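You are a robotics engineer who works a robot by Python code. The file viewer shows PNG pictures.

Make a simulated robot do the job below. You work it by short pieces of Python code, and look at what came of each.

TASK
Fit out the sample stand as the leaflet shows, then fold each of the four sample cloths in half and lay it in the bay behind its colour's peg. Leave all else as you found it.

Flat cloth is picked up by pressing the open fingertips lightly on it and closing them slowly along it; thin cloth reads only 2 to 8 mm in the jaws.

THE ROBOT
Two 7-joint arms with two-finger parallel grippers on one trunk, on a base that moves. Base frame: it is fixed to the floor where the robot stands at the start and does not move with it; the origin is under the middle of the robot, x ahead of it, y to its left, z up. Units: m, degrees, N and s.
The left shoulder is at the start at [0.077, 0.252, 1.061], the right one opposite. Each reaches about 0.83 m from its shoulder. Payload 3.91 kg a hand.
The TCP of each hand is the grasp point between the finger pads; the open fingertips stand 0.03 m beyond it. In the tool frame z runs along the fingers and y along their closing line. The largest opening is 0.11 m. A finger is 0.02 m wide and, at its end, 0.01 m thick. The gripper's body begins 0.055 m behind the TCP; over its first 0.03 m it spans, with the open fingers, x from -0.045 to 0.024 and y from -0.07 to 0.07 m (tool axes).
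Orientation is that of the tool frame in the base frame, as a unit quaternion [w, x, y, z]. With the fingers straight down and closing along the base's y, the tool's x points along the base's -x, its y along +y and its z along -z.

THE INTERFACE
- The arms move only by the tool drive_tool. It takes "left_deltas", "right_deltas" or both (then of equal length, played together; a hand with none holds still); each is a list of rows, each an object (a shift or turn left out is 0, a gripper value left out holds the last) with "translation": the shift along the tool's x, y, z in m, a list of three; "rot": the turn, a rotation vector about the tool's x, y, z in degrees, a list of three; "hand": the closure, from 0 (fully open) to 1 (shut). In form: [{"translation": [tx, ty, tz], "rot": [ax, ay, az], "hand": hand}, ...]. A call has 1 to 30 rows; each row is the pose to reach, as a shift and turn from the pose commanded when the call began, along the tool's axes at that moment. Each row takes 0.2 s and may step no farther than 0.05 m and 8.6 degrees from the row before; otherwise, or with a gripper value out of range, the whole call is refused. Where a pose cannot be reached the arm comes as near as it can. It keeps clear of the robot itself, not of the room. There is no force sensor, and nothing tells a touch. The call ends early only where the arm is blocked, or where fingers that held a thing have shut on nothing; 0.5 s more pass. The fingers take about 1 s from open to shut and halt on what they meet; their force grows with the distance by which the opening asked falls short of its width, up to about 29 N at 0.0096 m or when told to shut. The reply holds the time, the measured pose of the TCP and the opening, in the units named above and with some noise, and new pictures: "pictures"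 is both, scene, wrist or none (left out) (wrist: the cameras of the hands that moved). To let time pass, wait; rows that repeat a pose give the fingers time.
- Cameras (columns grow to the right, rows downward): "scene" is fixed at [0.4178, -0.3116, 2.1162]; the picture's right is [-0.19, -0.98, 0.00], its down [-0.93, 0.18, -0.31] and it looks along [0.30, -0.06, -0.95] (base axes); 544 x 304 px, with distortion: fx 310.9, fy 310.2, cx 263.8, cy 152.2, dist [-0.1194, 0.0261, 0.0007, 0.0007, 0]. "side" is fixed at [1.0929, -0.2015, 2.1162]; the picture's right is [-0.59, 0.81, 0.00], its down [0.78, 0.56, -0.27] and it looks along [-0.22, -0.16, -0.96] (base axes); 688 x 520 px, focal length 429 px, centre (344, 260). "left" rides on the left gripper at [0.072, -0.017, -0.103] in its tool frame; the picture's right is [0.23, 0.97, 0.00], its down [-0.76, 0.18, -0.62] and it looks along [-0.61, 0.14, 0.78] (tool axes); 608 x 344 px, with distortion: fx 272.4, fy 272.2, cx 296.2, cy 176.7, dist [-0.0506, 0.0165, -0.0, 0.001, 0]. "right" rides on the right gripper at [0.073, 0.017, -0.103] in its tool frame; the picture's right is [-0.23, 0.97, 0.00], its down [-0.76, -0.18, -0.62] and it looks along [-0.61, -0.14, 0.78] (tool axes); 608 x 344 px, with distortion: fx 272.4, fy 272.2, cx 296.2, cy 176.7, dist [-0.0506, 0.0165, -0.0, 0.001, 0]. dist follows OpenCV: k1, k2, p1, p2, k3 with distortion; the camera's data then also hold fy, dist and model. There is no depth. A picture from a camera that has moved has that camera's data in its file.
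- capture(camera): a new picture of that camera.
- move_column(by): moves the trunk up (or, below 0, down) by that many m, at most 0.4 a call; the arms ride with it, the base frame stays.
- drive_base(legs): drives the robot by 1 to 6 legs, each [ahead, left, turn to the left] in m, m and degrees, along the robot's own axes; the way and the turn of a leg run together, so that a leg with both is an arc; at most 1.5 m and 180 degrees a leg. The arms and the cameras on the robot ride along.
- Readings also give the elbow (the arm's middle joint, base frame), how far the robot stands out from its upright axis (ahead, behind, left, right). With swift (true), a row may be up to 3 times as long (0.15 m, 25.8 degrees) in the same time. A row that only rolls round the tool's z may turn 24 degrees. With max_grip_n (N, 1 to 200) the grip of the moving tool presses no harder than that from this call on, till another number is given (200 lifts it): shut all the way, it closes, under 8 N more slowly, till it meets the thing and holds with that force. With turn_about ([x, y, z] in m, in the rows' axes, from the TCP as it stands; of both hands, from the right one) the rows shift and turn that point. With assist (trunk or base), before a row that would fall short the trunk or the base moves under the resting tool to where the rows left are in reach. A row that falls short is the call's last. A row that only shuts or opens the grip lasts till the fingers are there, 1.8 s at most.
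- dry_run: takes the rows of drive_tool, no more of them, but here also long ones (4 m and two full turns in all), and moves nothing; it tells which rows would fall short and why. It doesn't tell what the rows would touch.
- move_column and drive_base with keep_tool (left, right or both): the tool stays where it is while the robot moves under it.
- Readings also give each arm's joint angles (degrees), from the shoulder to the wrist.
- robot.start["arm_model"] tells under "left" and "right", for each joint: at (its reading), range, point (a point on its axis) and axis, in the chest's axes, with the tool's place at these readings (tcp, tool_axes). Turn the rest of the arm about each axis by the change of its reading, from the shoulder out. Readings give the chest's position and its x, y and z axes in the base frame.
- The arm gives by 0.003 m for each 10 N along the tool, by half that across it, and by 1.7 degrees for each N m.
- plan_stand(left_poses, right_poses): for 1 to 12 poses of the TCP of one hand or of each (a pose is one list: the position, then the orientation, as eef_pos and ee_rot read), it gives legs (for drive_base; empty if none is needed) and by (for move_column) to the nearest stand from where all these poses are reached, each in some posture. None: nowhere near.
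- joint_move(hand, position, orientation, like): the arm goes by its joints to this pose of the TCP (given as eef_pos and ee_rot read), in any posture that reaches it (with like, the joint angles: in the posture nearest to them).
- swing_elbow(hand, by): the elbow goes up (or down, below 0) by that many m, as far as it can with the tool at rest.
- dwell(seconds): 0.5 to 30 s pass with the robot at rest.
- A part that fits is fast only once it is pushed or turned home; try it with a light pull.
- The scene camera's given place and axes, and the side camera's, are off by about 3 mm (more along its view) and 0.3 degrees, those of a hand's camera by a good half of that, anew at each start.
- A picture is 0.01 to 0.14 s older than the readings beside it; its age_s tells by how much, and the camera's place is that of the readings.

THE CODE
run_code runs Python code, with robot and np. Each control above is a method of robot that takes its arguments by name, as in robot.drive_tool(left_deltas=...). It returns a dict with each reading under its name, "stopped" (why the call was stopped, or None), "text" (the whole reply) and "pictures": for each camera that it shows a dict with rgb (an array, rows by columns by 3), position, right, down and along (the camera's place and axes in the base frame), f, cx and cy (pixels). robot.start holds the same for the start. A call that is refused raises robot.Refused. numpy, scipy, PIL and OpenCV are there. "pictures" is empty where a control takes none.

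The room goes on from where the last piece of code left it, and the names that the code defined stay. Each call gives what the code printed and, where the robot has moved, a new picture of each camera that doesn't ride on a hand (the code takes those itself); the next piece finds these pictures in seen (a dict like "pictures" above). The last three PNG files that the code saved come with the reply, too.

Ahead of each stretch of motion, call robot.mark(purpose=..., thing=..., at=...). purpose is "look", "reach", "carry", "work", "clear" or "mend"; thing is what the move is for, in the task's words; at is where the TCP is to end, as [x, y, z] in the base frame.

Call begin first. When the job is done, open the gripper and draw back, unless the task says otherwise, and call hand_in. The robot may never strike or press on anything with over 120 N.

Request:
begin()

```text
The code runs in /workdir/runs/start0.
clock: 0.0
left_eef_pos: [0.4144, 0.2068, 1.0284]
left_ee_rot: [0.002, -0.004, 1.0, -0.001]
left_finger_gap: 0.11
left_joint angles: [147.5, 49.5, -90.0, 119.6, 113.7, -98.1, 72.2]
left_elbow: [0.293, 0.4859, 1.1619]
right_eef_pos: [0.3613, -0.4941, 0.9792]
right_ee_rot: [-0.003, -0.003, 1.0, 0.002]
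right_finger_gap: 0.11
right_joint angles: [77.2, 97.6, -29.1, 116.2, -77.6, 102.0, -157.4]
right_elbow: [0.0751, -0.584, 1.1001]
trunk travel left (down, up): [-0.323, 0.191]
robot x, y, heading: [-0.001, 0.0022, 0.0]
stands out: [0.46, 0.31, 0.55, 0.65]
chest position: [0.0605, 0.0, 1.0713]
chest axes: [[0.8448, 0.0, -0.5351], [0.0, 1.0, 0.0], [0.5351, 0.0, 0.8448]]
at 0 s; pictures: scene, side
```

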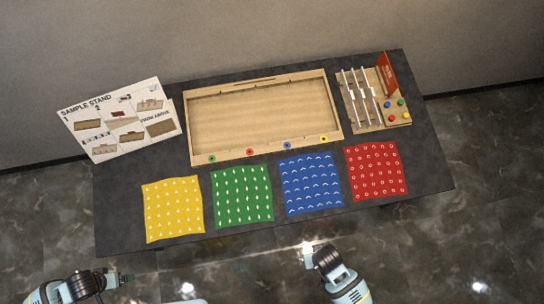

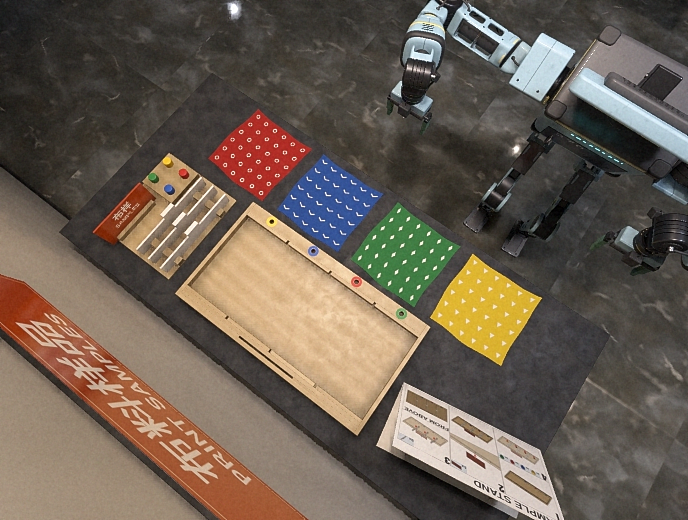

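```python
from PIL import Image
import cv2, json
print(robot.start.keys())
for k,v in robot.start.items():
    if k not in ('pictures',): print(k, v)
P=robot.start['pictures']
for k,v in P.items():
    print(k,{a:b for a,b in v.items() if a!='rgb'})
def up(img,box,s,name):
    x0,y0,x1,y1=box
    im=Image.fromarray(img[y0:y1,x0:x1]).resize((int((x1-x0)*s),int((y1-y0)*s)),Image.BICUBIC)
    im.save(name); return im
up(P['scene']['rgb'],(40,30,470,270),3.5,'a.png')
up(P['side']['rgb'],(370,360,580,520),6,'b.png')
up(P['side']['rgb'],(80,130,260,300),6,'c.png')
```

```text
dict_keys(['stopped', 'text', 'clock', 'left_eef_pos', 'left_ee_rot', 'left_finger_gap', 'left_joint angles', 'left_elbow', 'right_eef_pos', 'right_ee_rot', 'right_finger_gap', 'right_joint angles', 'right_elbow', 'trunk travel left (down, up)', 'robot x, y, heading', 'stands out', 'chest position', 'chest axes', 'pictures', 'arm_model'])
stopped None
text clock: 0.0
left_eef_pos: [0.4144, 0.2068, 1.0284]
left_ee_rot: [0.002, -0.004, 1.0, -0.001]
left_finger_gap: 0.11
left_joint angles: [147.5, 49.5, -90.0, 119.6, 113.7, -98.1, 72.2]
left_elbow: [0.293, 0.4859, 1.1619]
right_eef_pos: [0.3613, -0.4941, 0.9792]
right_ee_rot: [-0.003, -0.003, 1.0, 0.002]
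right_finger_gap: 0.11
right_joint angles: [77.2, 97.6, -29.1, 116.2, -77.6, 102.0, -157.4]
right_elbow: [0.0751, -0.584, 1.1001]
trunk travel left (down, up): [-0.323, 0.191]
robot x, y, heading: [-0.001, 0.0022, 0.0]
stands out: [0.46, 0.31, 0.55, 0.65]
chest position: [0.0605, 0.0, 1.0713]
chest axes: [[0.8448, 0.0, -0.5351], [0.0, 1.0, 0.0], [0.5351, 0.0, 0.8448]]
clock 0.0
left_eef_pos [0.4144, 0.2068, 1.0284]
left_ee_rot [0.002, -0.004, 1.0, -0.001]
left_finger_gap 0.11
left_joint angles [147.5, 49.5, -90.0, 119.6, 113.7, -98.1, 72.2]
left_elbow [0.293, 0.4859, 1.1619]
right_eef_pos [0.3613, -0.4941, 0.9792]
right_ee_rot [-0.003, -0.003, 1.0, 0.002]
right_finger_gap 0.11
right_joint angles [77.2, 97.6, -29.1, 116.2, -77.6, 102.0, -157.4]
right_elbow [0.0751, -0.584, 1.1001]
trunk travel left (down, up) [-0.323, 0.191]
robot x, y, heading [-0.001, 0.0022, 0.0]
stands out [0.46, 0.31, 0.55, 0.65]
chest position [0.0605, 0.0, 1.0713]
chest axes [[0.8448, 0.0, -0.5351], [0.0, 1.0, 0.0], [0.5351, 0.0, 0.8448]]
arm_model {'left': {'at': [147.49, 49.54, -90.02, 119.61, 113.66, -98.15, 72.2], 'range': [[-66.0, 170.0], [-23.0, 147.0], [-147.0, 147.0], [2.0, 144.0], [-164.0, 164.0], [-115.0, 115.0], [-172.0, 172.0]], 'point': [[0.02, 0.182, 0.0], [0.02, 0.252, 0.0], [0.0548, 0.328, 0.0546], [0.1483, 0.4858, 0.2014], [0.1815, 0.4036, 0.2534], [0.2199, 0.2072, 0.3134], [0.2495, 0.2071, 0.267]], 'axis': [[0.0, -1.0, 0.0], [-0.8433, 0.0, 0.5374], [-0.3487, -0.7609, -0.5472], [0.8431, 0.0003, -0.5377], [-0.1836, 0.9401, -0.2874], [-0.8013, -0.3124, -0.5103], [-0.5377, 0.0019, 0.8431]], 'slides': [False, False, False, False, False, False, False], 'tcp': [0.322, 0.2068, 0.1532], 'tool_axes': [[-0.8431, -0.0072, -0.5377], [-0.005, 1.0, -0.0055], [0.5377, -0.0019, -0.8431]]}, 'right':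 {'at': [77.22, 97.62, -29.12, 116.2, -77.56, 102.03, -157.37], 'range': [[-66.0, 170.0], [-23.0, 147.0], [-147.0, 147.0], [2.0, 144.0], [-164.0, 164.0], [-115.0, 115.0], [-172.0, 172.0]], 'point': [[0.02, -0.182, 0.0], [0.02, -0.252, 0.0], [0.0071, -0.351, 0.0029], [-0.0031, -0.5838, 0.0321], [0.0663, -0.574, 0.1072], [0.2026, -0.4947, 0.2442], [0.2318, -0.4945, 0.1976]], 'axis': [[0.0, -1.0, 0.0], [-0.2211, 0.0, -0.9752], [-0.1293, -0.9912, 0.0293], [-0.7368, 0.1158, 0.6661], [0.6525, 0.3797, 0.6558], [-0.3316, 0.9212, -0.2035], [0.5305, 0.0037, -0.8477]], 'slides': [False, False, False, False, False, False, False], 'tcp': [0.3034, -0.494, 0.0832], 'tool_axes': [[-0.8477, -0.0046, -0.5305], [-0.0058, 1.0, 0.0007], [0.5305, 0.0037, -0.8477]]}}
scene {'position': array([ 0.4178, -0.3116,  2.1162]), 'right': array([-0.1906, -0.9817,  0.    ]), 'down': array([-0.9336,  0.1813, -0.309 ]), 'along': array([ 0.3033, -0.0589, -0.9511]), 'f': 310.9, 'cx': 263.8, 'cy': 152.2, 'fy': 310.2, 'dist': array([-0.1194,  0.0261,  0.0007,  0.0007,  0.    ]), 'model': 'radial', 'age_s': 0.033}
right {'position': array([ 0.2884, -0.4776,  1.0825]), 'right': array([0.2228, 0.9749, 0.0023]), 'down': array([ 0.7665, -0.1767,  0.6174]), 'along': array([ 0.6023, -0.1358, -0.7867]), 'f': 272.4, 'cx': 296.2, 'cy': 176.7, 'fy': 272.2, 'dist': array([-0.0506,  0.0165, -0.    ,  0.001 ,  0.    ]), 'model': 'radial', 'age_s': 0.031}
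left {'position': array([0.3415, 0.1896, 1.13  ]), 'right': array([-0.2341,  0.9722, -0.0021]), 'down': array([0.7592, 0.1842, 0.6243]), 'along': array([ 0.6073,  0.1445, -0.7813]), 'f': 272.4, 'cx': 296.2, 'cy': 176.7, 'fy': 272.2, 'dist': array([-0.0506,  0.0165, -0.    ,  0.001 ,  0.    ]), 'model': 'radial', 'age_s': 0.046}
side {'position': array([ 1.0929, -0.2015,  2.1162]), 'right': array([-0.5856,  0.8106,  0.    ]), 'down': array([ 0.7807,  0.5641, -0.2689]), 'along': array([-0.218 , -0.1575, -0.9632]), 'f': 429.0, 'cx': 344.0, 'cy': 260.0, 'age_s': 0.046}
at 0 s; pictures: a.png, b.png, c.png
```

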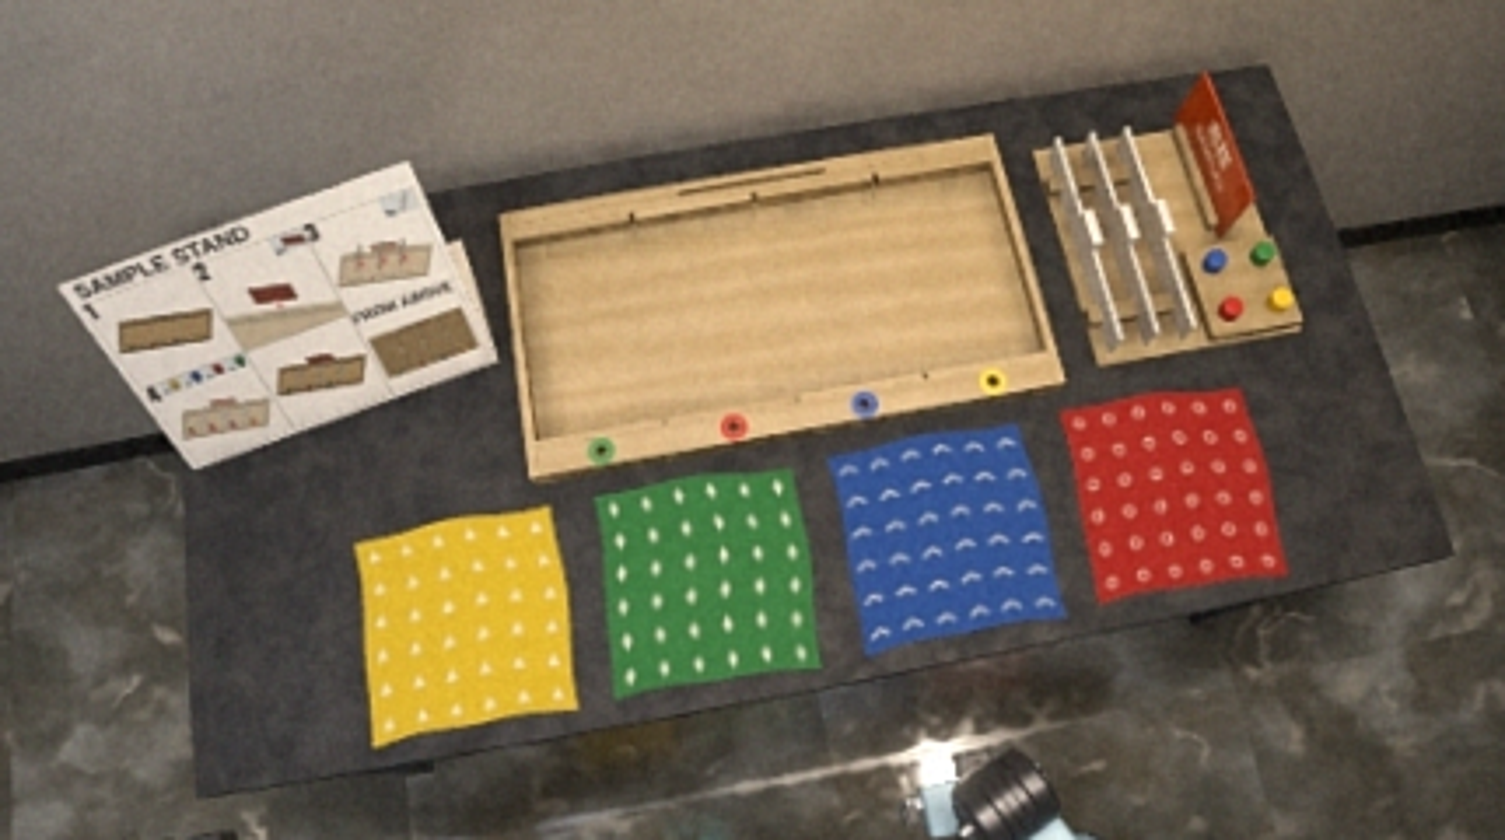

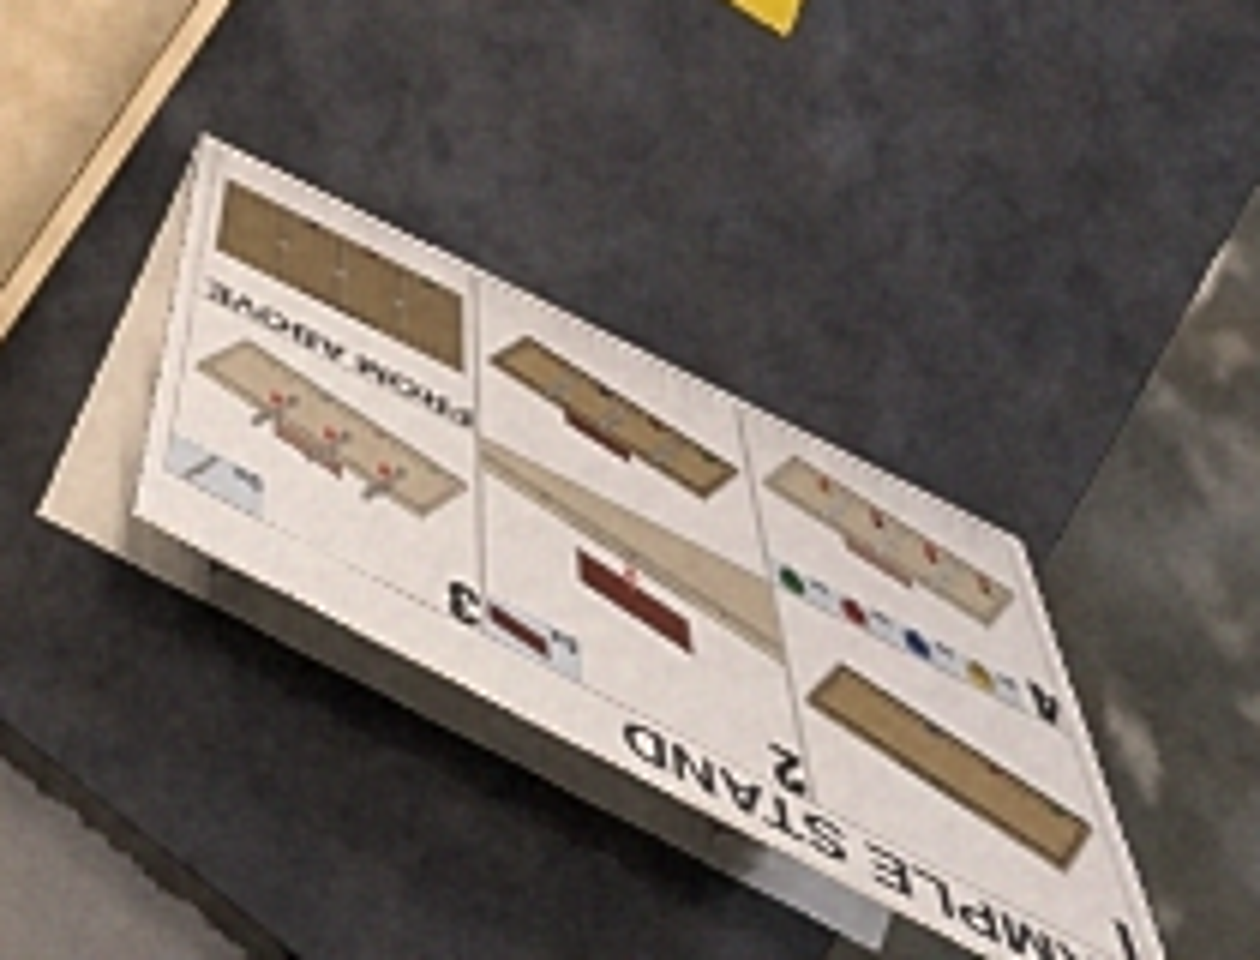

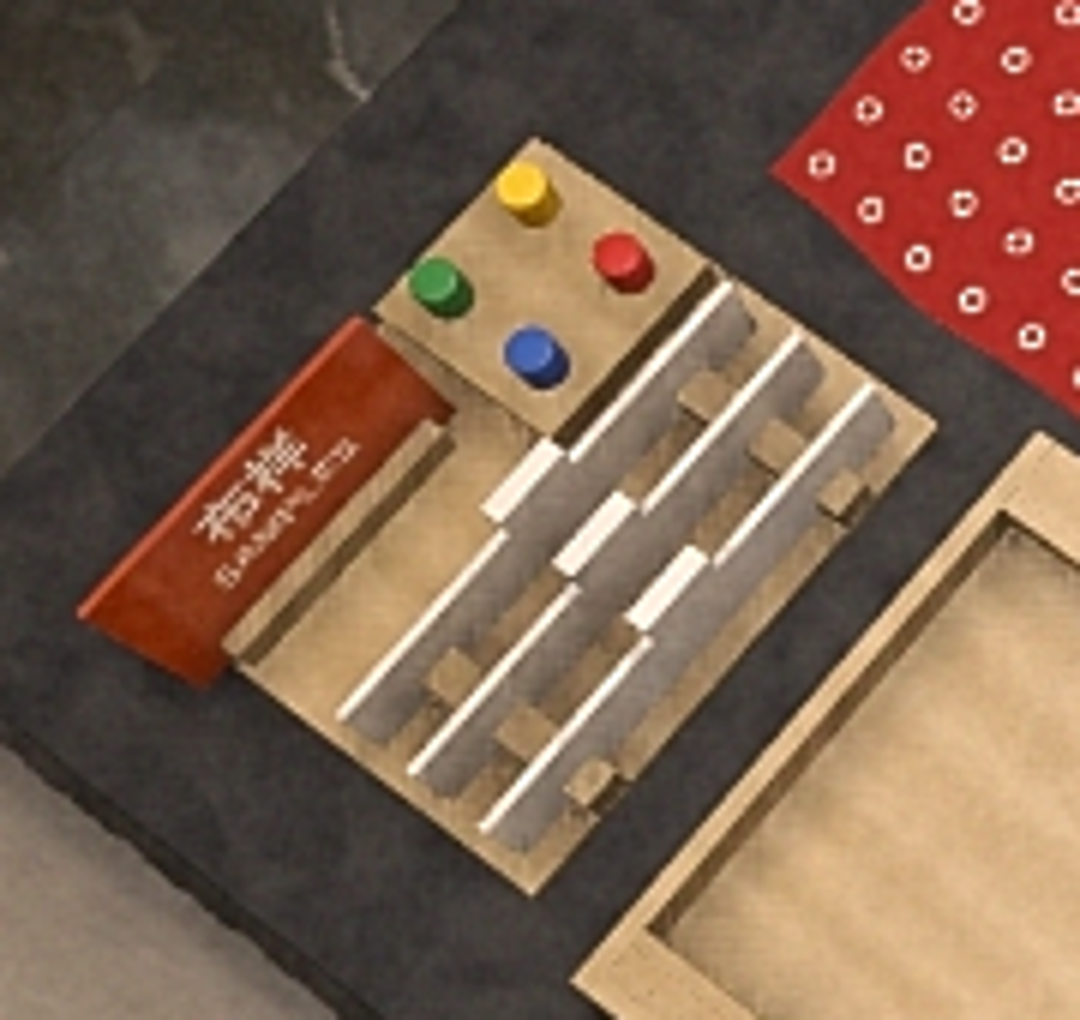

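```python
for c in ('left','right'):
    r=robot.capture(camera=c)
    im=r['pictures'][c]['rgb']
    up(im,(0,0,608,344),2.2,c+'.png')
print(r.keys())
```

```text
dict_keys(['stopped', 'text', 'taken', 'pictures'])
at 0 s; pictures: left.png, right.png
```

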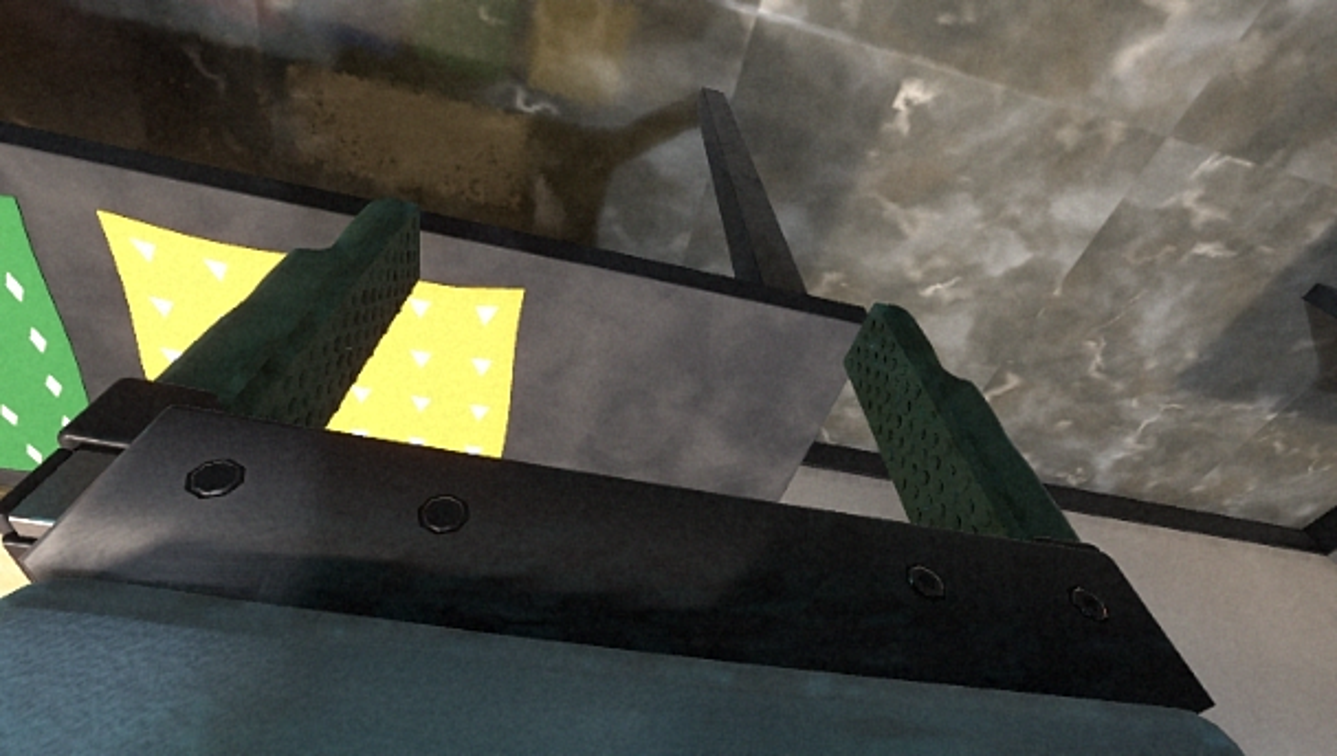

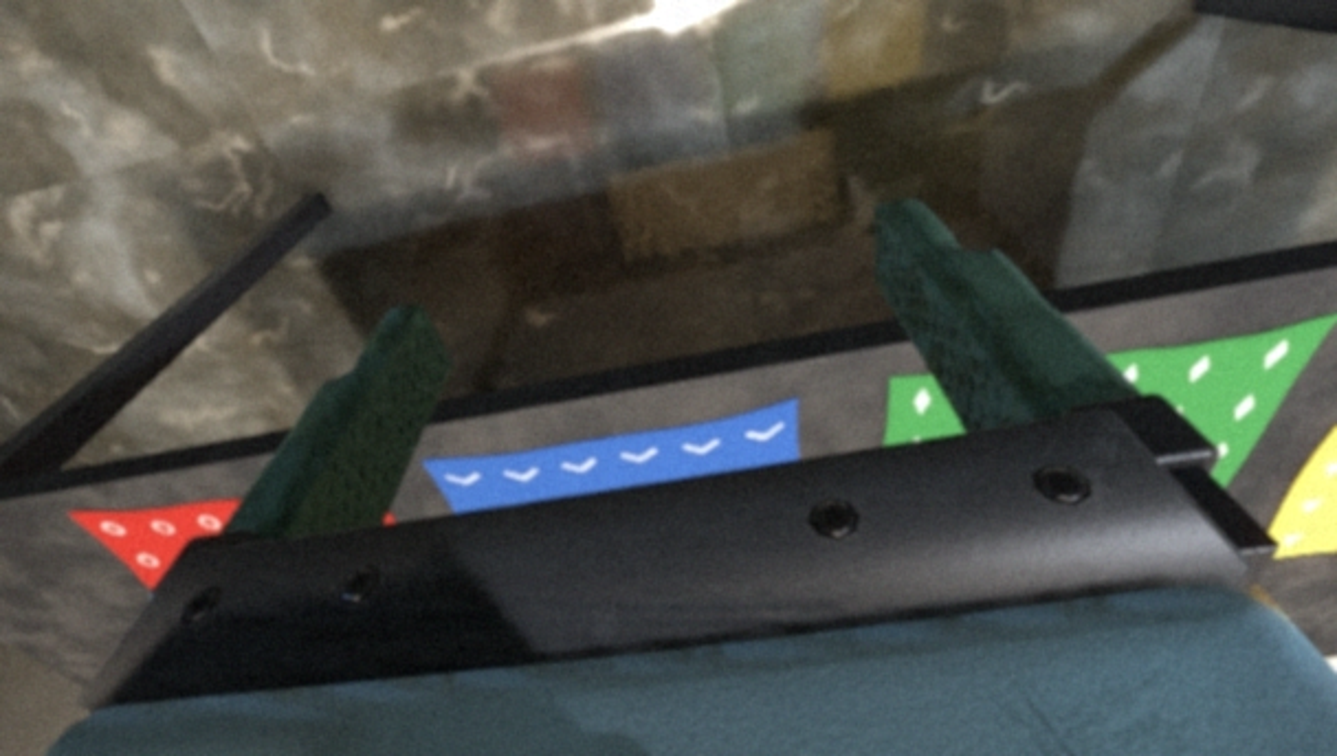

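```python
from scipy.spatial.transform import Rotation as Rot
def avgcap(c,n=8):
    ims=[];
    for i in range(n):
        p=robot.capture(camera=c)['pictures'][c]; ims.append(p['rgb'].astype(np.float32))
    p=dict(p); p['rgb']=np.clip(np.mean(ims,0)+.5,0,255).astype(np.uint8); p['f32']=np.mean(ims,0)
    return p
def camK(p):
    K=np.array([[p['f'],0,p['cx']],[0,p.get('fy',p['f']),p['cy']],[0,0,1.]])
    D=np.array(p.get('dist',np.zeros(5)),float)
    R=np.array([p['right'],p['down'],p['along']],float)
    u,_,vt=np.linalg.svd(R); R=u@vt
    return K,D,R,np.array(p['position'],float)
def proj(p,X):
    K,D,R,c=camK(p); X=np.atleast_2d(np.array(X,float))
    q=(X-c)@R.T
    x=q[:,0]/q[:,2]; y=q[:,1]/q[:,2]; r2=x*x+y*y
    k=1+D[0]*r2+D[1]*r2*r2+D[4]*r2**3
    xd=x*k+2*D[2]*x*y+D[3]*(r2+2*x*x); yd=y*k+D[2]*(r2+2*y*y)+2*D[3]*x*y
    return np.stack([K[0,0]*xd+K[0,2],K[1,1]*yd+K[1,2]],1)
def ray(p,uv):
    K,D,R,c=camK(p)
    n=cv2.undistortPointsIter(np.array([[uv]],float),K,D,None,None,(cv2.TERM_CRITERIA_COUNT|cv2.TERM_CRITERIA_EPS,50,1e-10))[0,0]
    d=R.T@np.array([n[0],n[1],1]); return c,d/np.linalg.norm(d)
def onz(p,uv,z):
    c,d=ray(p,uv); return c+d*(z-c[2])/d[2]
def tri(*obs):
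    A=np.zeros((3,3));b=np.zeros(3);rs=[]
    for p,uv in obs:
        c,d=ray(p,uv);M=np.eye(3)-np.outer(d,d);A+=M;b+=M@c;rs.append((c,M))
    X=np.linalg.solve(A,b)
    return X,[float(np.linalg.norm(M@(X-c))) for c,M in rs]
def ortho(p,z,xr,yr,res=0.001,grid=0.05,name=None,key='rgb'):
    # top of picture = +x, left = +y
    xs=np.arange(xr[1],xr[0],-res); ys=np.arange(yr[1],yr[0],-res)
    Xg,Yg=np.meshgrid(xs,ys,indexing='ij')
    uv=proj(p,np.stack([Xg.ravel(),Yg.ravel(),np.full(Xg.size,z)],1)).reshape(*Xg.shape,2).astype(np.float32)
    im=cv2.remap(p[key],uv[...,0],uv[...,1],cv2.INTER_CUBIC)
    im=np.ascontiguousarray(im)
    if grid:
        ov=im.copy()
        for x in np.arange(np.ceil(xr[0]/grid)*grid,xr[1],grid):
            r=int(round((xr[1]-x)/res)); cv2.line(ov,(0,r),(im.shape[1],r),(0,255,255),1); cv2.putText(im,'%.3f'%x,(2,r-2),0,0.4,(0,255,255),1);cv2.putText(ov,'%.3f'%x,(2,r-2),0,0.4,(0,255,255),1)
        for y in np.arange(np.ceil(yr[0]/grid)*grid,yr[1],grid):
            c=int(round((yr[1]-y)/res)); cv2.line(ov,(c,0),(c,im.shape[0]),(0,255,255),1); cv2.putText(im,'%.3f'%y,(c+2,12),0,0.4,(0,255,255),1);cv2.putText(ov,'%.3f'%y,(c+2,12),0,0.4,(0,255,255),1)
        im=cv2.addWeighted(ov,0.35,im,0.65,0)
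    if name: Image.fromarray(im).save(name)
    return im
def zoom(p,box,s,name=None,step=10):
    x0,y0,x1,y1=box; img=p['rgb'] if isinstance(p,dict) else p
    im=cv2.resize(img[y0:y1,x0:x1],None,fx=s,fy=s,interpolation=cv2.INTER_CUBIC)
    if step:
        for u in range(int(np.ceil(x0/step))*step,x1,step):
            c=int((u-x0+.5)*s); cv2.line(im,(c,0),(c,8),(0,255,255),1); cv2.putText(im,str(u),(c-10,20),0,0.38,(0,255,255),1)
        for v in range(int(np.ceil(y0/step))*step,y1,step):
            c=int((v-y0+.5)*s); cv2.line(im,(0,c),(8,c),(0,255,255),1); cv2.putText(im,str(v),(10,c+4),0,0.38,(0,255,255),1)
    if name: Image.fromarray(im).save(name)
    return im
SC0=avgcap('scene',12); SD0=avgcap('side',12)
zoom(SC0,(50,70,190,170),9,'a.png')
zoom(SC0,(320,40,430,140),10,'b.png')
zoom(SD0,(80,140,250,290),7,'c.png')
```

```text
at 0 s; pictures: a.png, b.png, c.png
```

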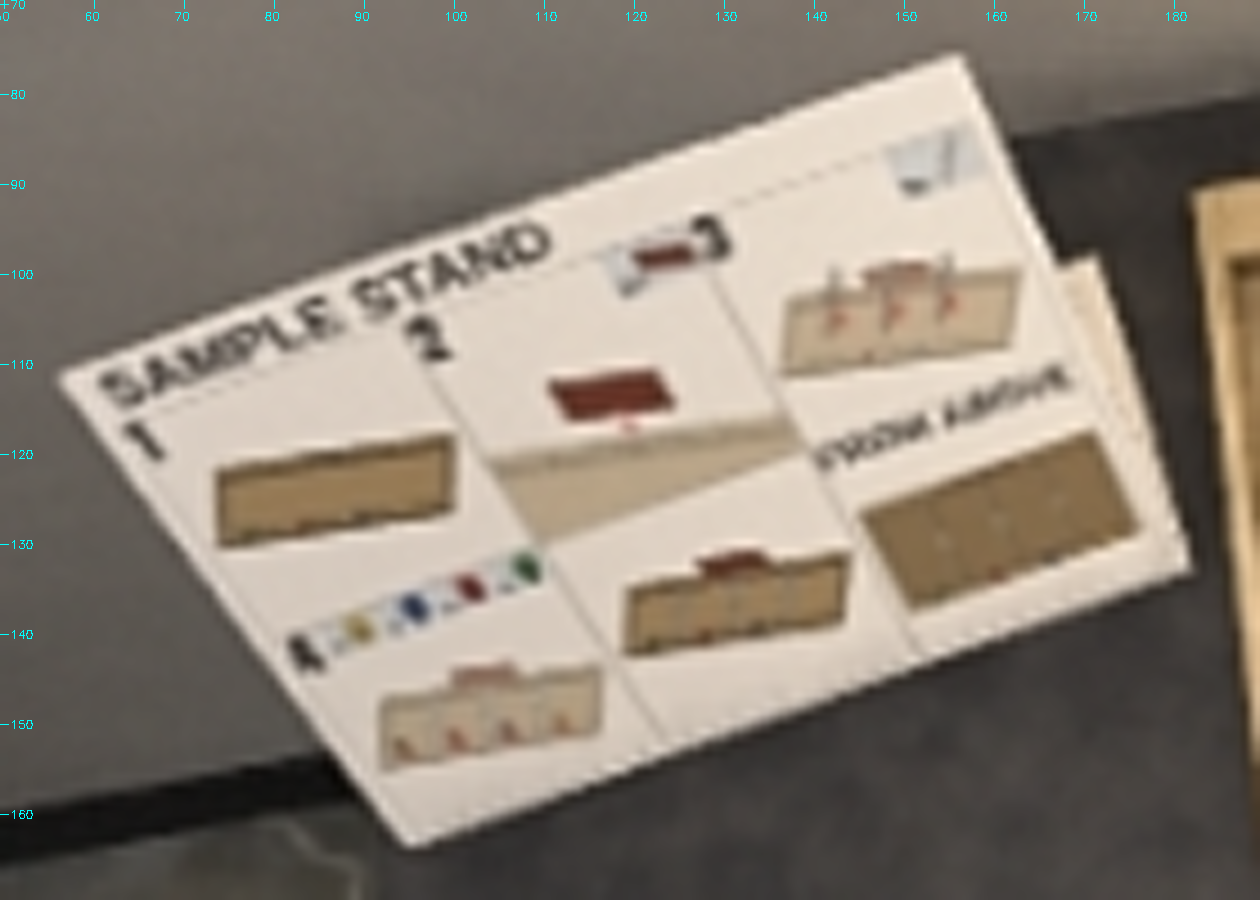

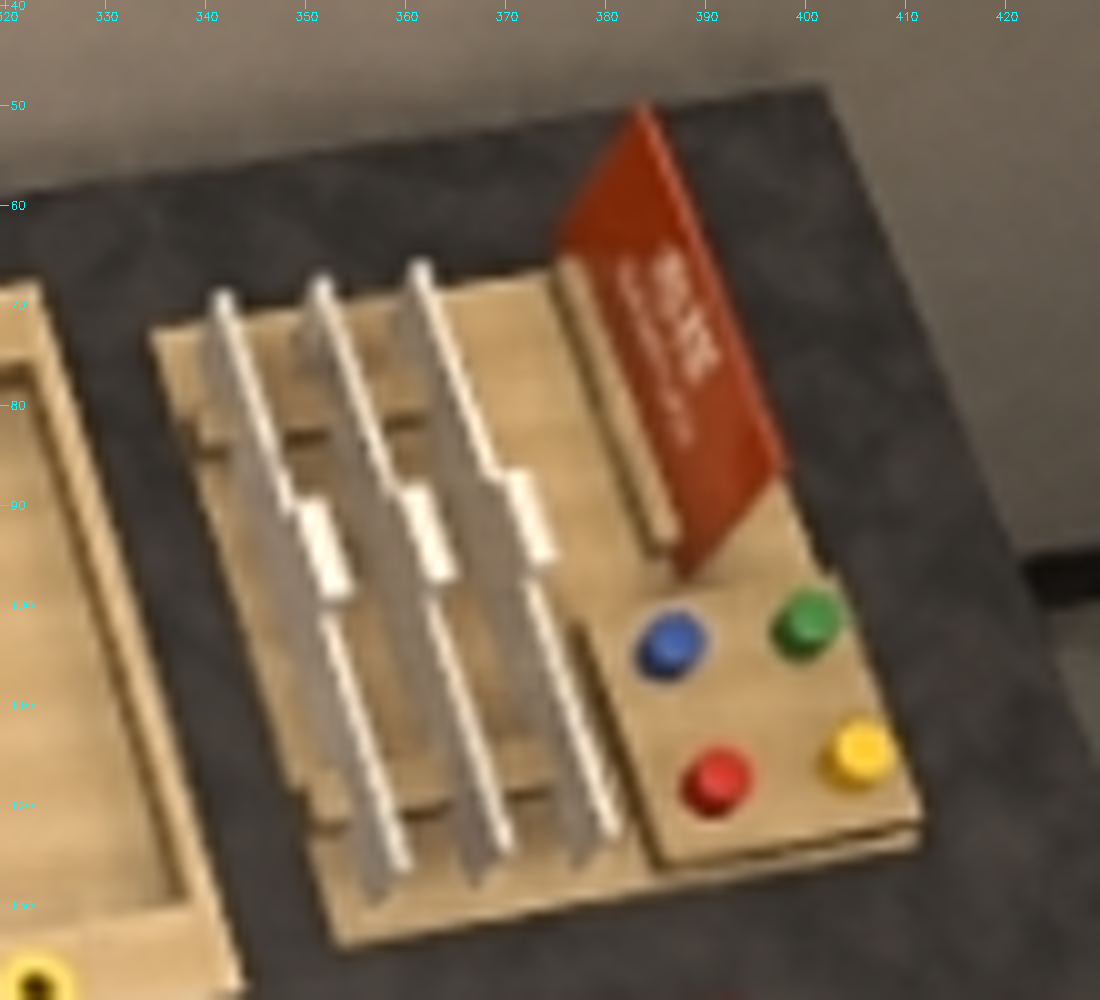

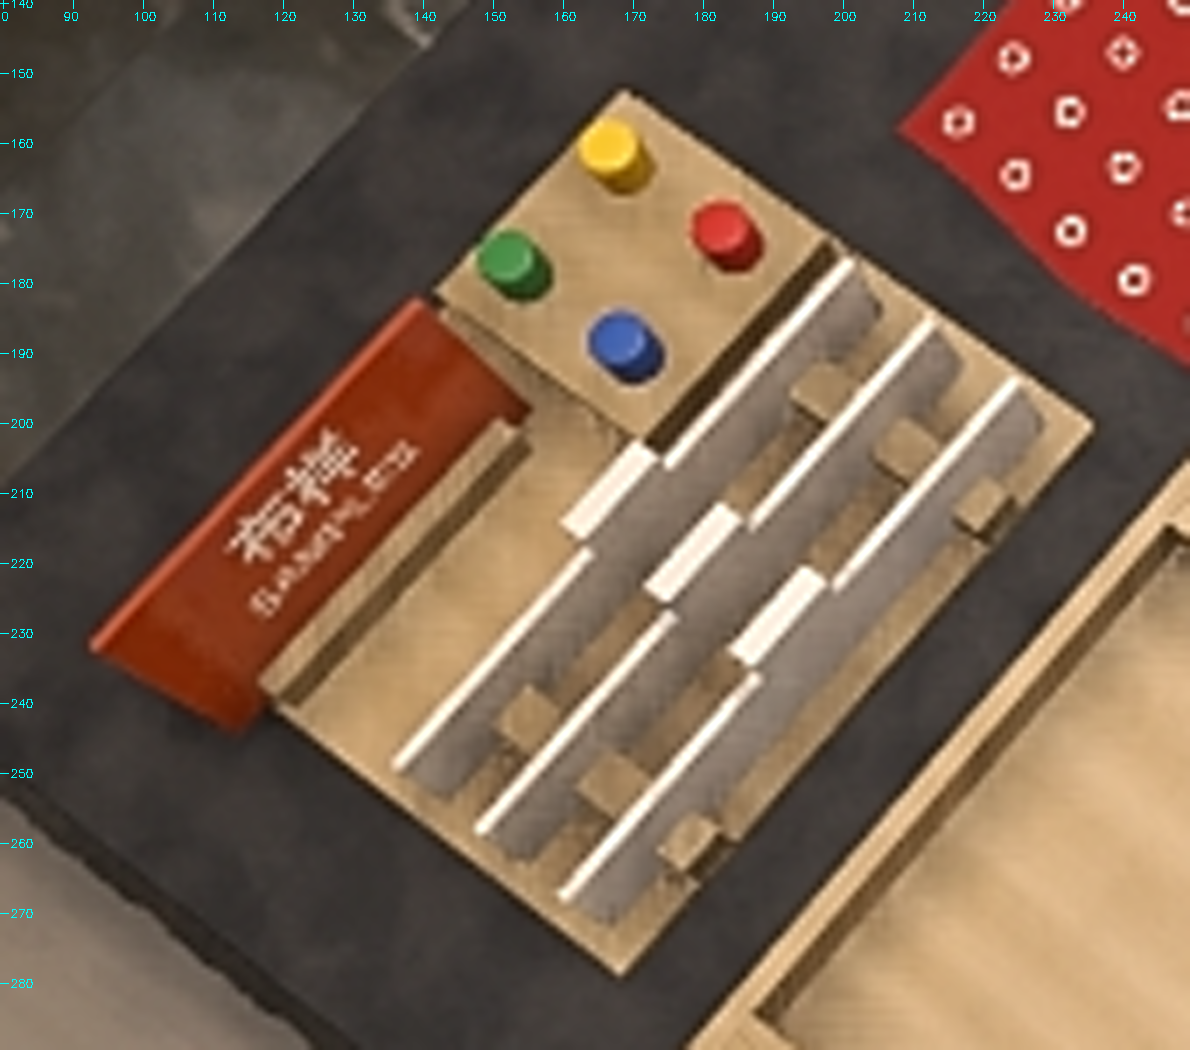

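```python
zoom(SC0,(175,60,355,175),8,'a.png')
zoom(SD0,(170,195,440,445),5,'b.png')
# rectify leaflet
src=np.float32([[56,111],[156.5,75.5],[182,133],[95,163.5]])
dst=np.float32([[0,0],[1000,0],[1000,700],[0,700]])
A=cv2.warpPerspective(SC0['rgb'],cv2.getPerspectiveTransform(src,dst),(1000,700),flags=cv2.INTER_CUBIC)
src=np.float32([[570,535],[392,445.5],[404,382],[540,449]])
B=cv2.warpPerspective(SD0['rgb'],cv2.getPerspectiveTransform(src,dst),(1000,700),flags=cv2.INTER_CUBIC)
Image.fromarray(np.vstack([A,B])).save('c.png')
```

```text
at 0 s; pictures: a.png, b.png, c.png
```

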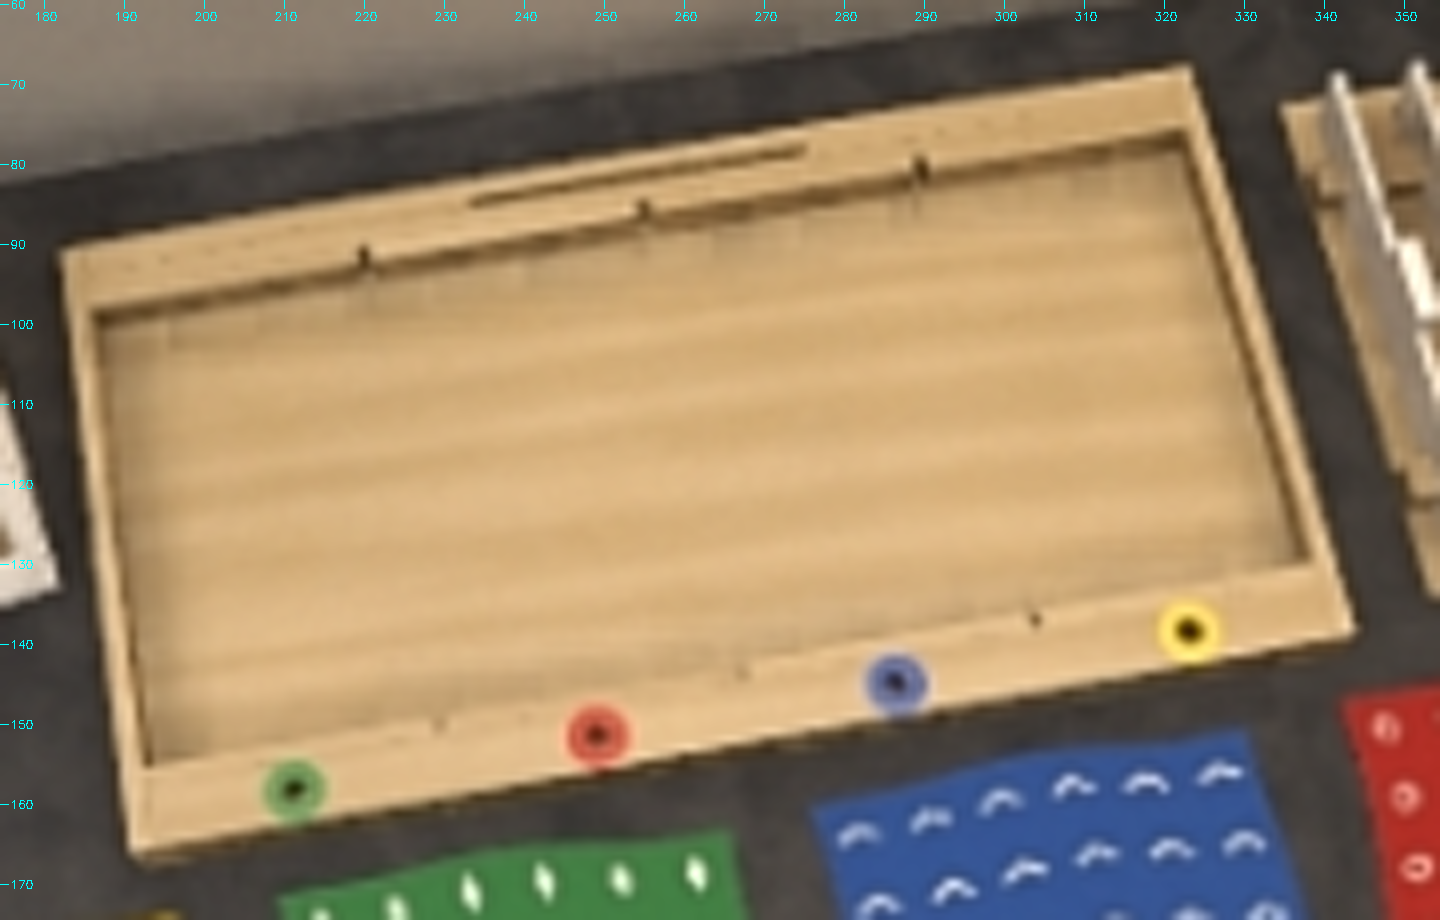

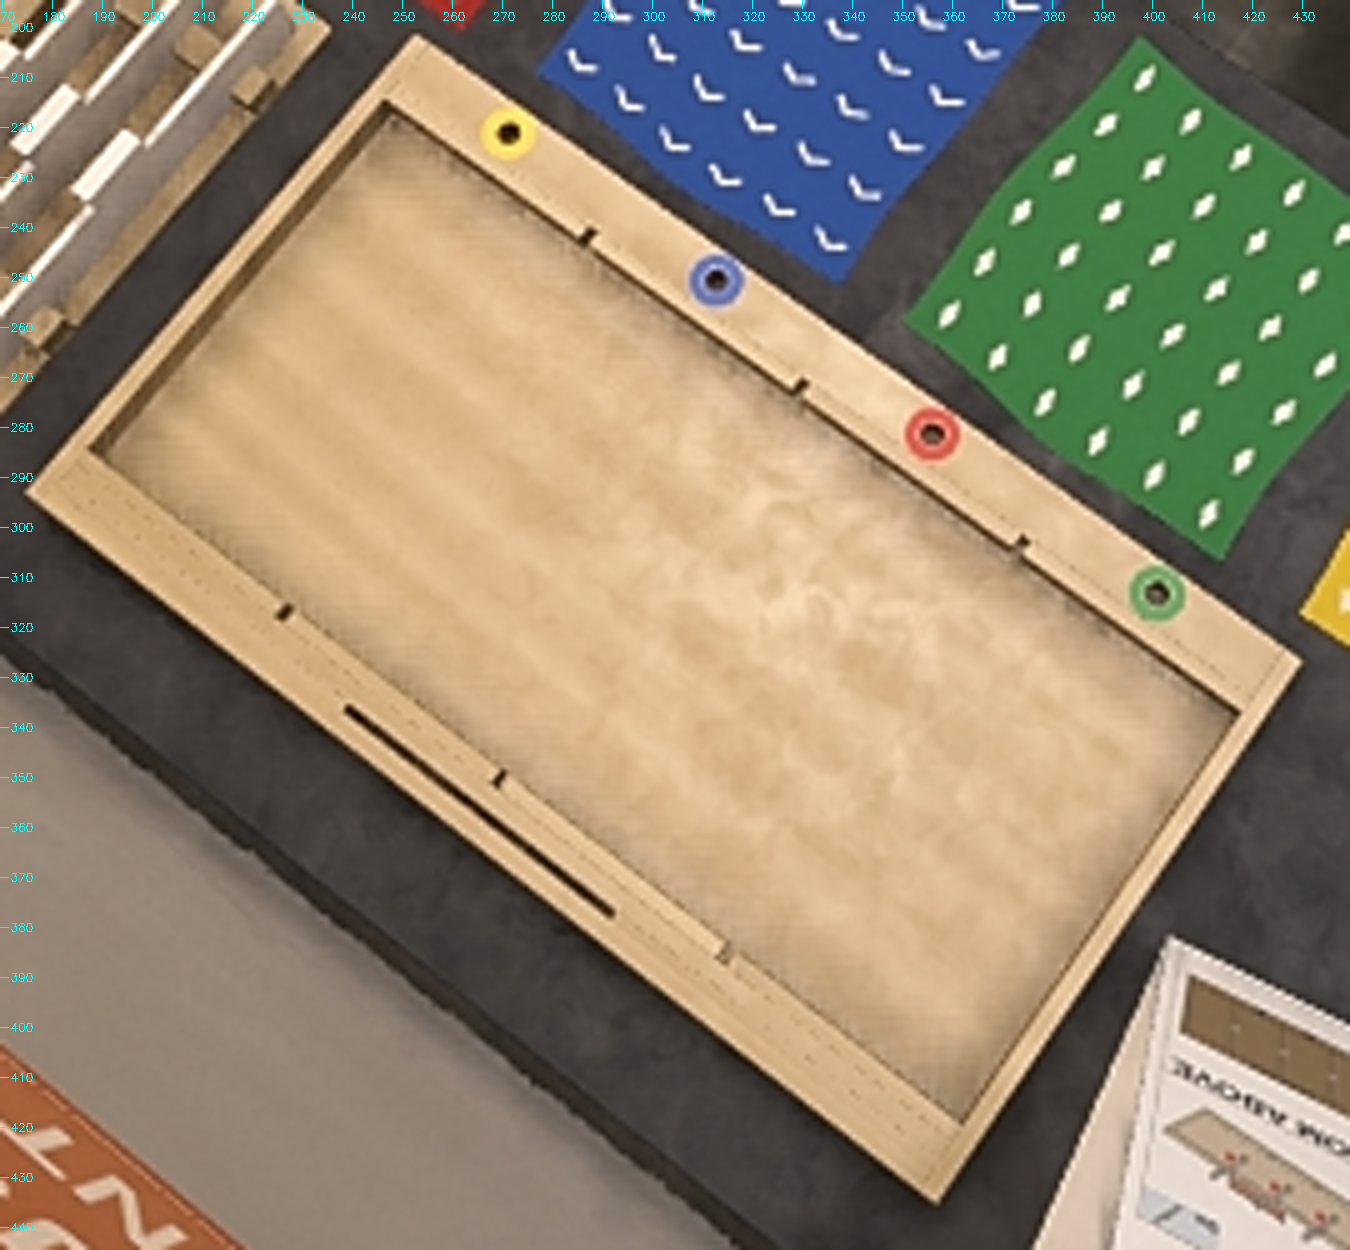

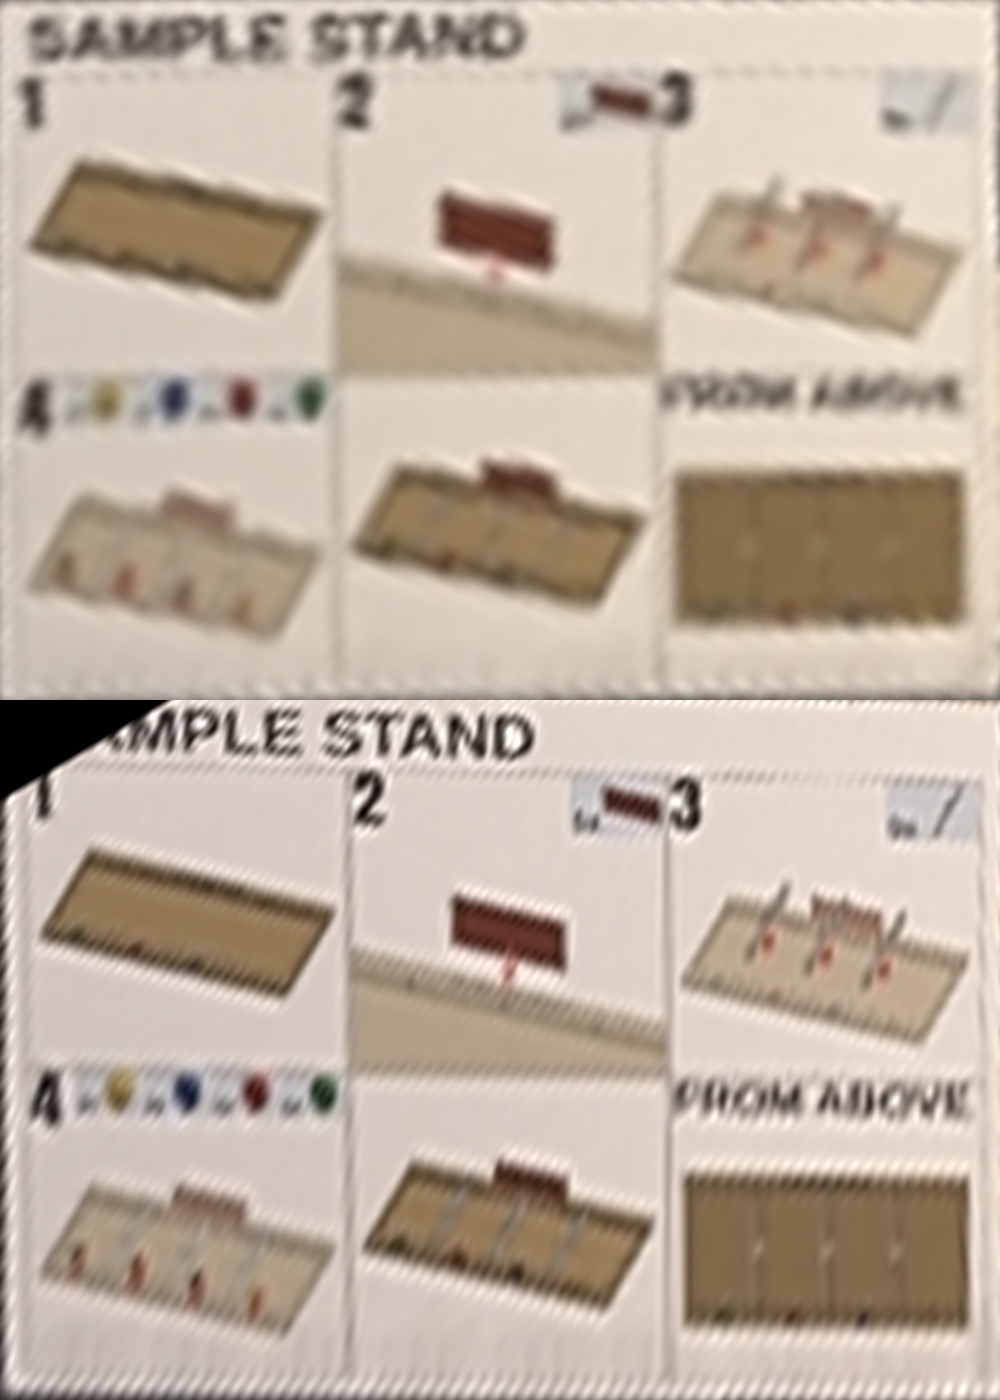

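```python
np.set_printoptions(precision=4,suppress=True,linewidth=160)
def zp(box,s,x,y): return (box[0]+x/s-.5, box[1]+y/s-.5)
a=lambda x,y: zp((175,60),8,x,y); b=lambda x,y: zp((170,195),5,x,y)
pts={'holeG':(a(294,789),b(1157,594)),'holeR':(a(597,735),b(932,434)),'holeB':(a(896,682),b(716,280)),'holeY':(a(1189,630),b(508,133)),
'cFL':(a(131,855),b(1303,661)),'cFR':(a(1356,631),b(416,33)),'cBR':(a(1191,65),b(26,492)),'cBL':(a(59,249),b(937,1204)),
'slotL':(a(470,204),b(614,914)),'slotR':(a(806,149),b(345,708)),
'nB1':(a(364,256),b(724,953)),'nB2':(a(644,209),b(500,778)),'nB3':(a(921,166),b(285,611)),
'nF1':(a(439,724),b(1022,543)),'nF2':(a(742,671),b(801,386)),'nF3':(a(1035,620),b(588,236))}
a2=lambda x,y: zp((320,40),10,x,y); b2=lambda x,y: zp((80,140),7,x,y)
pts.update({'pegY':(a2(864,748),b2(607,148)),'pegR':(a2(721,776),b2(720,229)),'pegG':(a2(813,617),b2(505,257)),'pegB':(a2(676,640),b2(617,339)),
'signTopFar':(a2(645,100),b2(93,648)),'signTopNear':(a2(786,468),b2(421,299)),'signBotNear':(a2(688,582),b2(532,408)),'signBotFar':(a2(553,240),b2(238,735)),
'tab1':(a2(326,549),b2(778,616)),'tab2':(a2(428,533),b2(692,553)),'tab3':(a2(531,517),b2(608,491)),
'd1far':(a2(222,291),b2(563,900)),'d1near':(a2(403,869),b2(1018,379)),'d2far':(a2(321,277),b2(479,832)),'d2near':(a2(507,852),b2(934,318)),'d3far':(a2(419,261),b2(396,769)),'d3near':(a2(613,835),b2(851,259)),
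'trayNL':(a2(340,947),b2(1095,426)),'trayFL':(a2(150,330),b2(621,977)),'blockNR':(a2(922,818),b2(625,90)),'blockNL':(a2(668,862),b2(828,240))})
T={}
for k,(u,v) in pts.items():
    X,e=tri((SC0,u),(SD0,v)); T[k]=X; print(k,X,np.round(e,4))
for k,u,v in [('tableNR',(454.5,188),(214,72)),('tableNL',(96,257),(615,335)),('tableFR',(402,48.5),(60,232)),('yNL',(146,243),(542,298)),('yNR',(204.5,232),(473,253)),('rFR',(394,141),(208,158)),('rNR',(407.5,194),(258,109))]:
    X,e=tri((SC0,u),(SD0,v)); print(k,X,np.round(e,4))
```

```text
holeG [ 0.8393 -0.1702  0.8496] [0.0058 0.0058]
holeR [ 0.8385 -0.3346  0.8498] [0.0057 0.0057]
holeB [ 0.8375 -0.4985  0.8504] [0.0059 0.0059]
holeY [ 0.837  -0.6625  0.8498] [0.0059 0.0059]
cFL [ 0.8209 -0.0784  0.8448] [0.0057 0.0057]
cFR [ 0.8185 -0.7522  0.8511] [0.0054 0.0054]
cBR [ 1.1858 -0.7543  0.8516] [0.0048 0.0048]
cBL [ 1.1901 -0.0804  0.8516] [0.0064 0.0064]
slotL [ 1.1725 -0.319   0.8506] [0.0058 0.0058]
slotR [ 1.1728 -0.5179  0.8484] [0.0055 0.0055]
nB1 [ 1.1528 -0.2546  0.847 ] [0.0069 0.0069]
nB2 [ 1.151  -0.4184  0.849 ] [0.0065 0.0065]
nB3 [ 1.1497 -0.5825  0.8477] [0.0062 0.0062]
nF1 [ 0.861  -0.2524  0.849 ] [0.0059 0.0059]
nF2 [ 0.8604 -0.4176  0.8469] [0.0051 0.0051]
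nF3 [ 0.8602 -0.5818  0.8447] [0.0058 0.0058]
pegY [ 0.8752 -1.0638  0.8617] [0.0056 0.0056]
pegR [ 0.875  -0.9945  0.8592] [0.0064 0.0064]
pegG [ 0.9437 -1.0638  0.861 ] [0.0063 0.0063]
pegB [ 0.944  -0.9953  0.8602] [0.0062 0.0062]
signTopFar [ 1.1849 -1.0335  0.9327] [0.0042 0.0042]
signTopNear [ 0.9878 -1.0348  0.9288] [0.0044 0.0044]
signBotNear [ 0.9888 -1.0313  0.8199] [0.0046 0.0046]
signBotFar [ 1.1848 -1.0281  0.8205] [0.0059 0.0059]
tab1 [ 1.004  -0.8338  0.8886] [0.0051 0.0051]
tab2 [ 1.0039 -0.883   0.8885] [0.0056 0.0056]
tab3 [ 1.0038 -0.9328  0.8879] [0.0054 0.0054]
d1far [ 1.1537 -0.8321  0.8712] [0.005 0.005]
d1near [ 0.8541 -0.8308  0.8694] [0.0055 0.0055]
d2far [ 1.1523 -0.8807  0.8728] [0.0052 0.0052]
d2near [ 0.8534 -0.88    0.8698] [0.0062 0.0062]
d3far [ 1.1525 -0.9294  0.8733] [0.0047 0.0047]
d3near [ 0.853  -0.9307  0.8683] [0.0061 0.0061]
trayNL [ 0.8411 -0.8131  0.8163] [0.0058 0.0058]
trayFL [ 1.167  -0.8115  0.8229] [0.0056 0.0056]
blockNR [ 0.844  -1.0915  0.8411] [0.0057 0.0057]
blockNL [ 0.846  -0.9659  0.8369] [0.0047 0.0047]
tableNR [ 0.5081 -1.1903  0.8233] [0.0047 0.0047]
tableNL [0.5155 0.3767 0.8227] [0.0019 0.0019]
tableFR [ 1.2562 -1.2069  0.8087] [0.0041 0.0041]
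yNL [0.539  0.1548 0.8153] [0.0048 0.0048]
yNR [ 0.5408 -0.0924  0.8176] [0.0048 0.0048]
rFR [ 0.7759 -0.9925  0.8093] [0.0054 0.0054]
rNR [ 0.5289 -0.9744  0.8108] [0.0056 0.0056]
at 0 s; pictures: none, as the robot has not moved
```

```python
def quat(R): 
    q=Rot.from_matrix(R).as_quat(); return [float(q[3]),float(q[0]),float(q[1]),float(q[2])]
def Rq(q): return Rot.from_quat([q[1],q[2],q[3],q[0]]).as_matrix()
R0=np.diag([-1.,1,-1])
def Rz(a): return Rot.from_euler('z',a,degrees=True).as_matrix()
def Ry(a): return Rot.from_euler('y',a,degrees=True).as_matrix()
def Rx(a): return Rot.from_euler('x',a,degrees=True).as_matrix()
def pose(p,R): return [float(x) for x in p]+quat(R)
def ps(l=None,r=None):
    kw={}
    if l: kw['left_poses']=l
    if r: kw['right_poses']=r
    try: print(robot.plan_stand(**kw)['text'])
    except Exception as e: print('ERR',e)
ps(r=[pose([1.086,-1.033,0.92],R0)])
ps(r=[pose([1.172,-0.418,0.93],Rz(90)@R0)])
ps(r=[pose([1.086,-1.033,0.92],R0),pose([1.172,-0.418,0.93],Rz(90)@R0)])
ps(r=[pose([1.004,-0.93,0.89],R0),pose([1.004,-0.25,0.89],R0)])
ps(r=[pose([1.09,-0.418,0.85],R0)],l=[pose([0.92,-0.418,0.85],R0)])
zoom(SD0,(380,0,688,300),4,'a.png',20)
print(onz(SD0,(505,252),0.02),onz(SD0,(470,228),0.02))
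```

```text
legs: [[0.45, -0.675, 0.0], [0.0, 0.0, 30.0]]
by: 0.1
legs: [[0.45, -0.225, 0.0], [0.0, 0.0, 30.0]]
by: 0.1
legs: [[0.45, -0.45, 0.0], [0.0, 0.0, 30.0]]
by: 0.1
legs: [[0.45, -0.375, 0.0], [0.0, 0.0, 30.0]]
by: 0.1
legs: [[0.45, -0.3, 0.0]]
by: 0.0
[0.1033 0.0965 0.02  ] [ 0.0967 -0.1159  0.02  ]
at 0 s; pictures: scene, side, a.png
```

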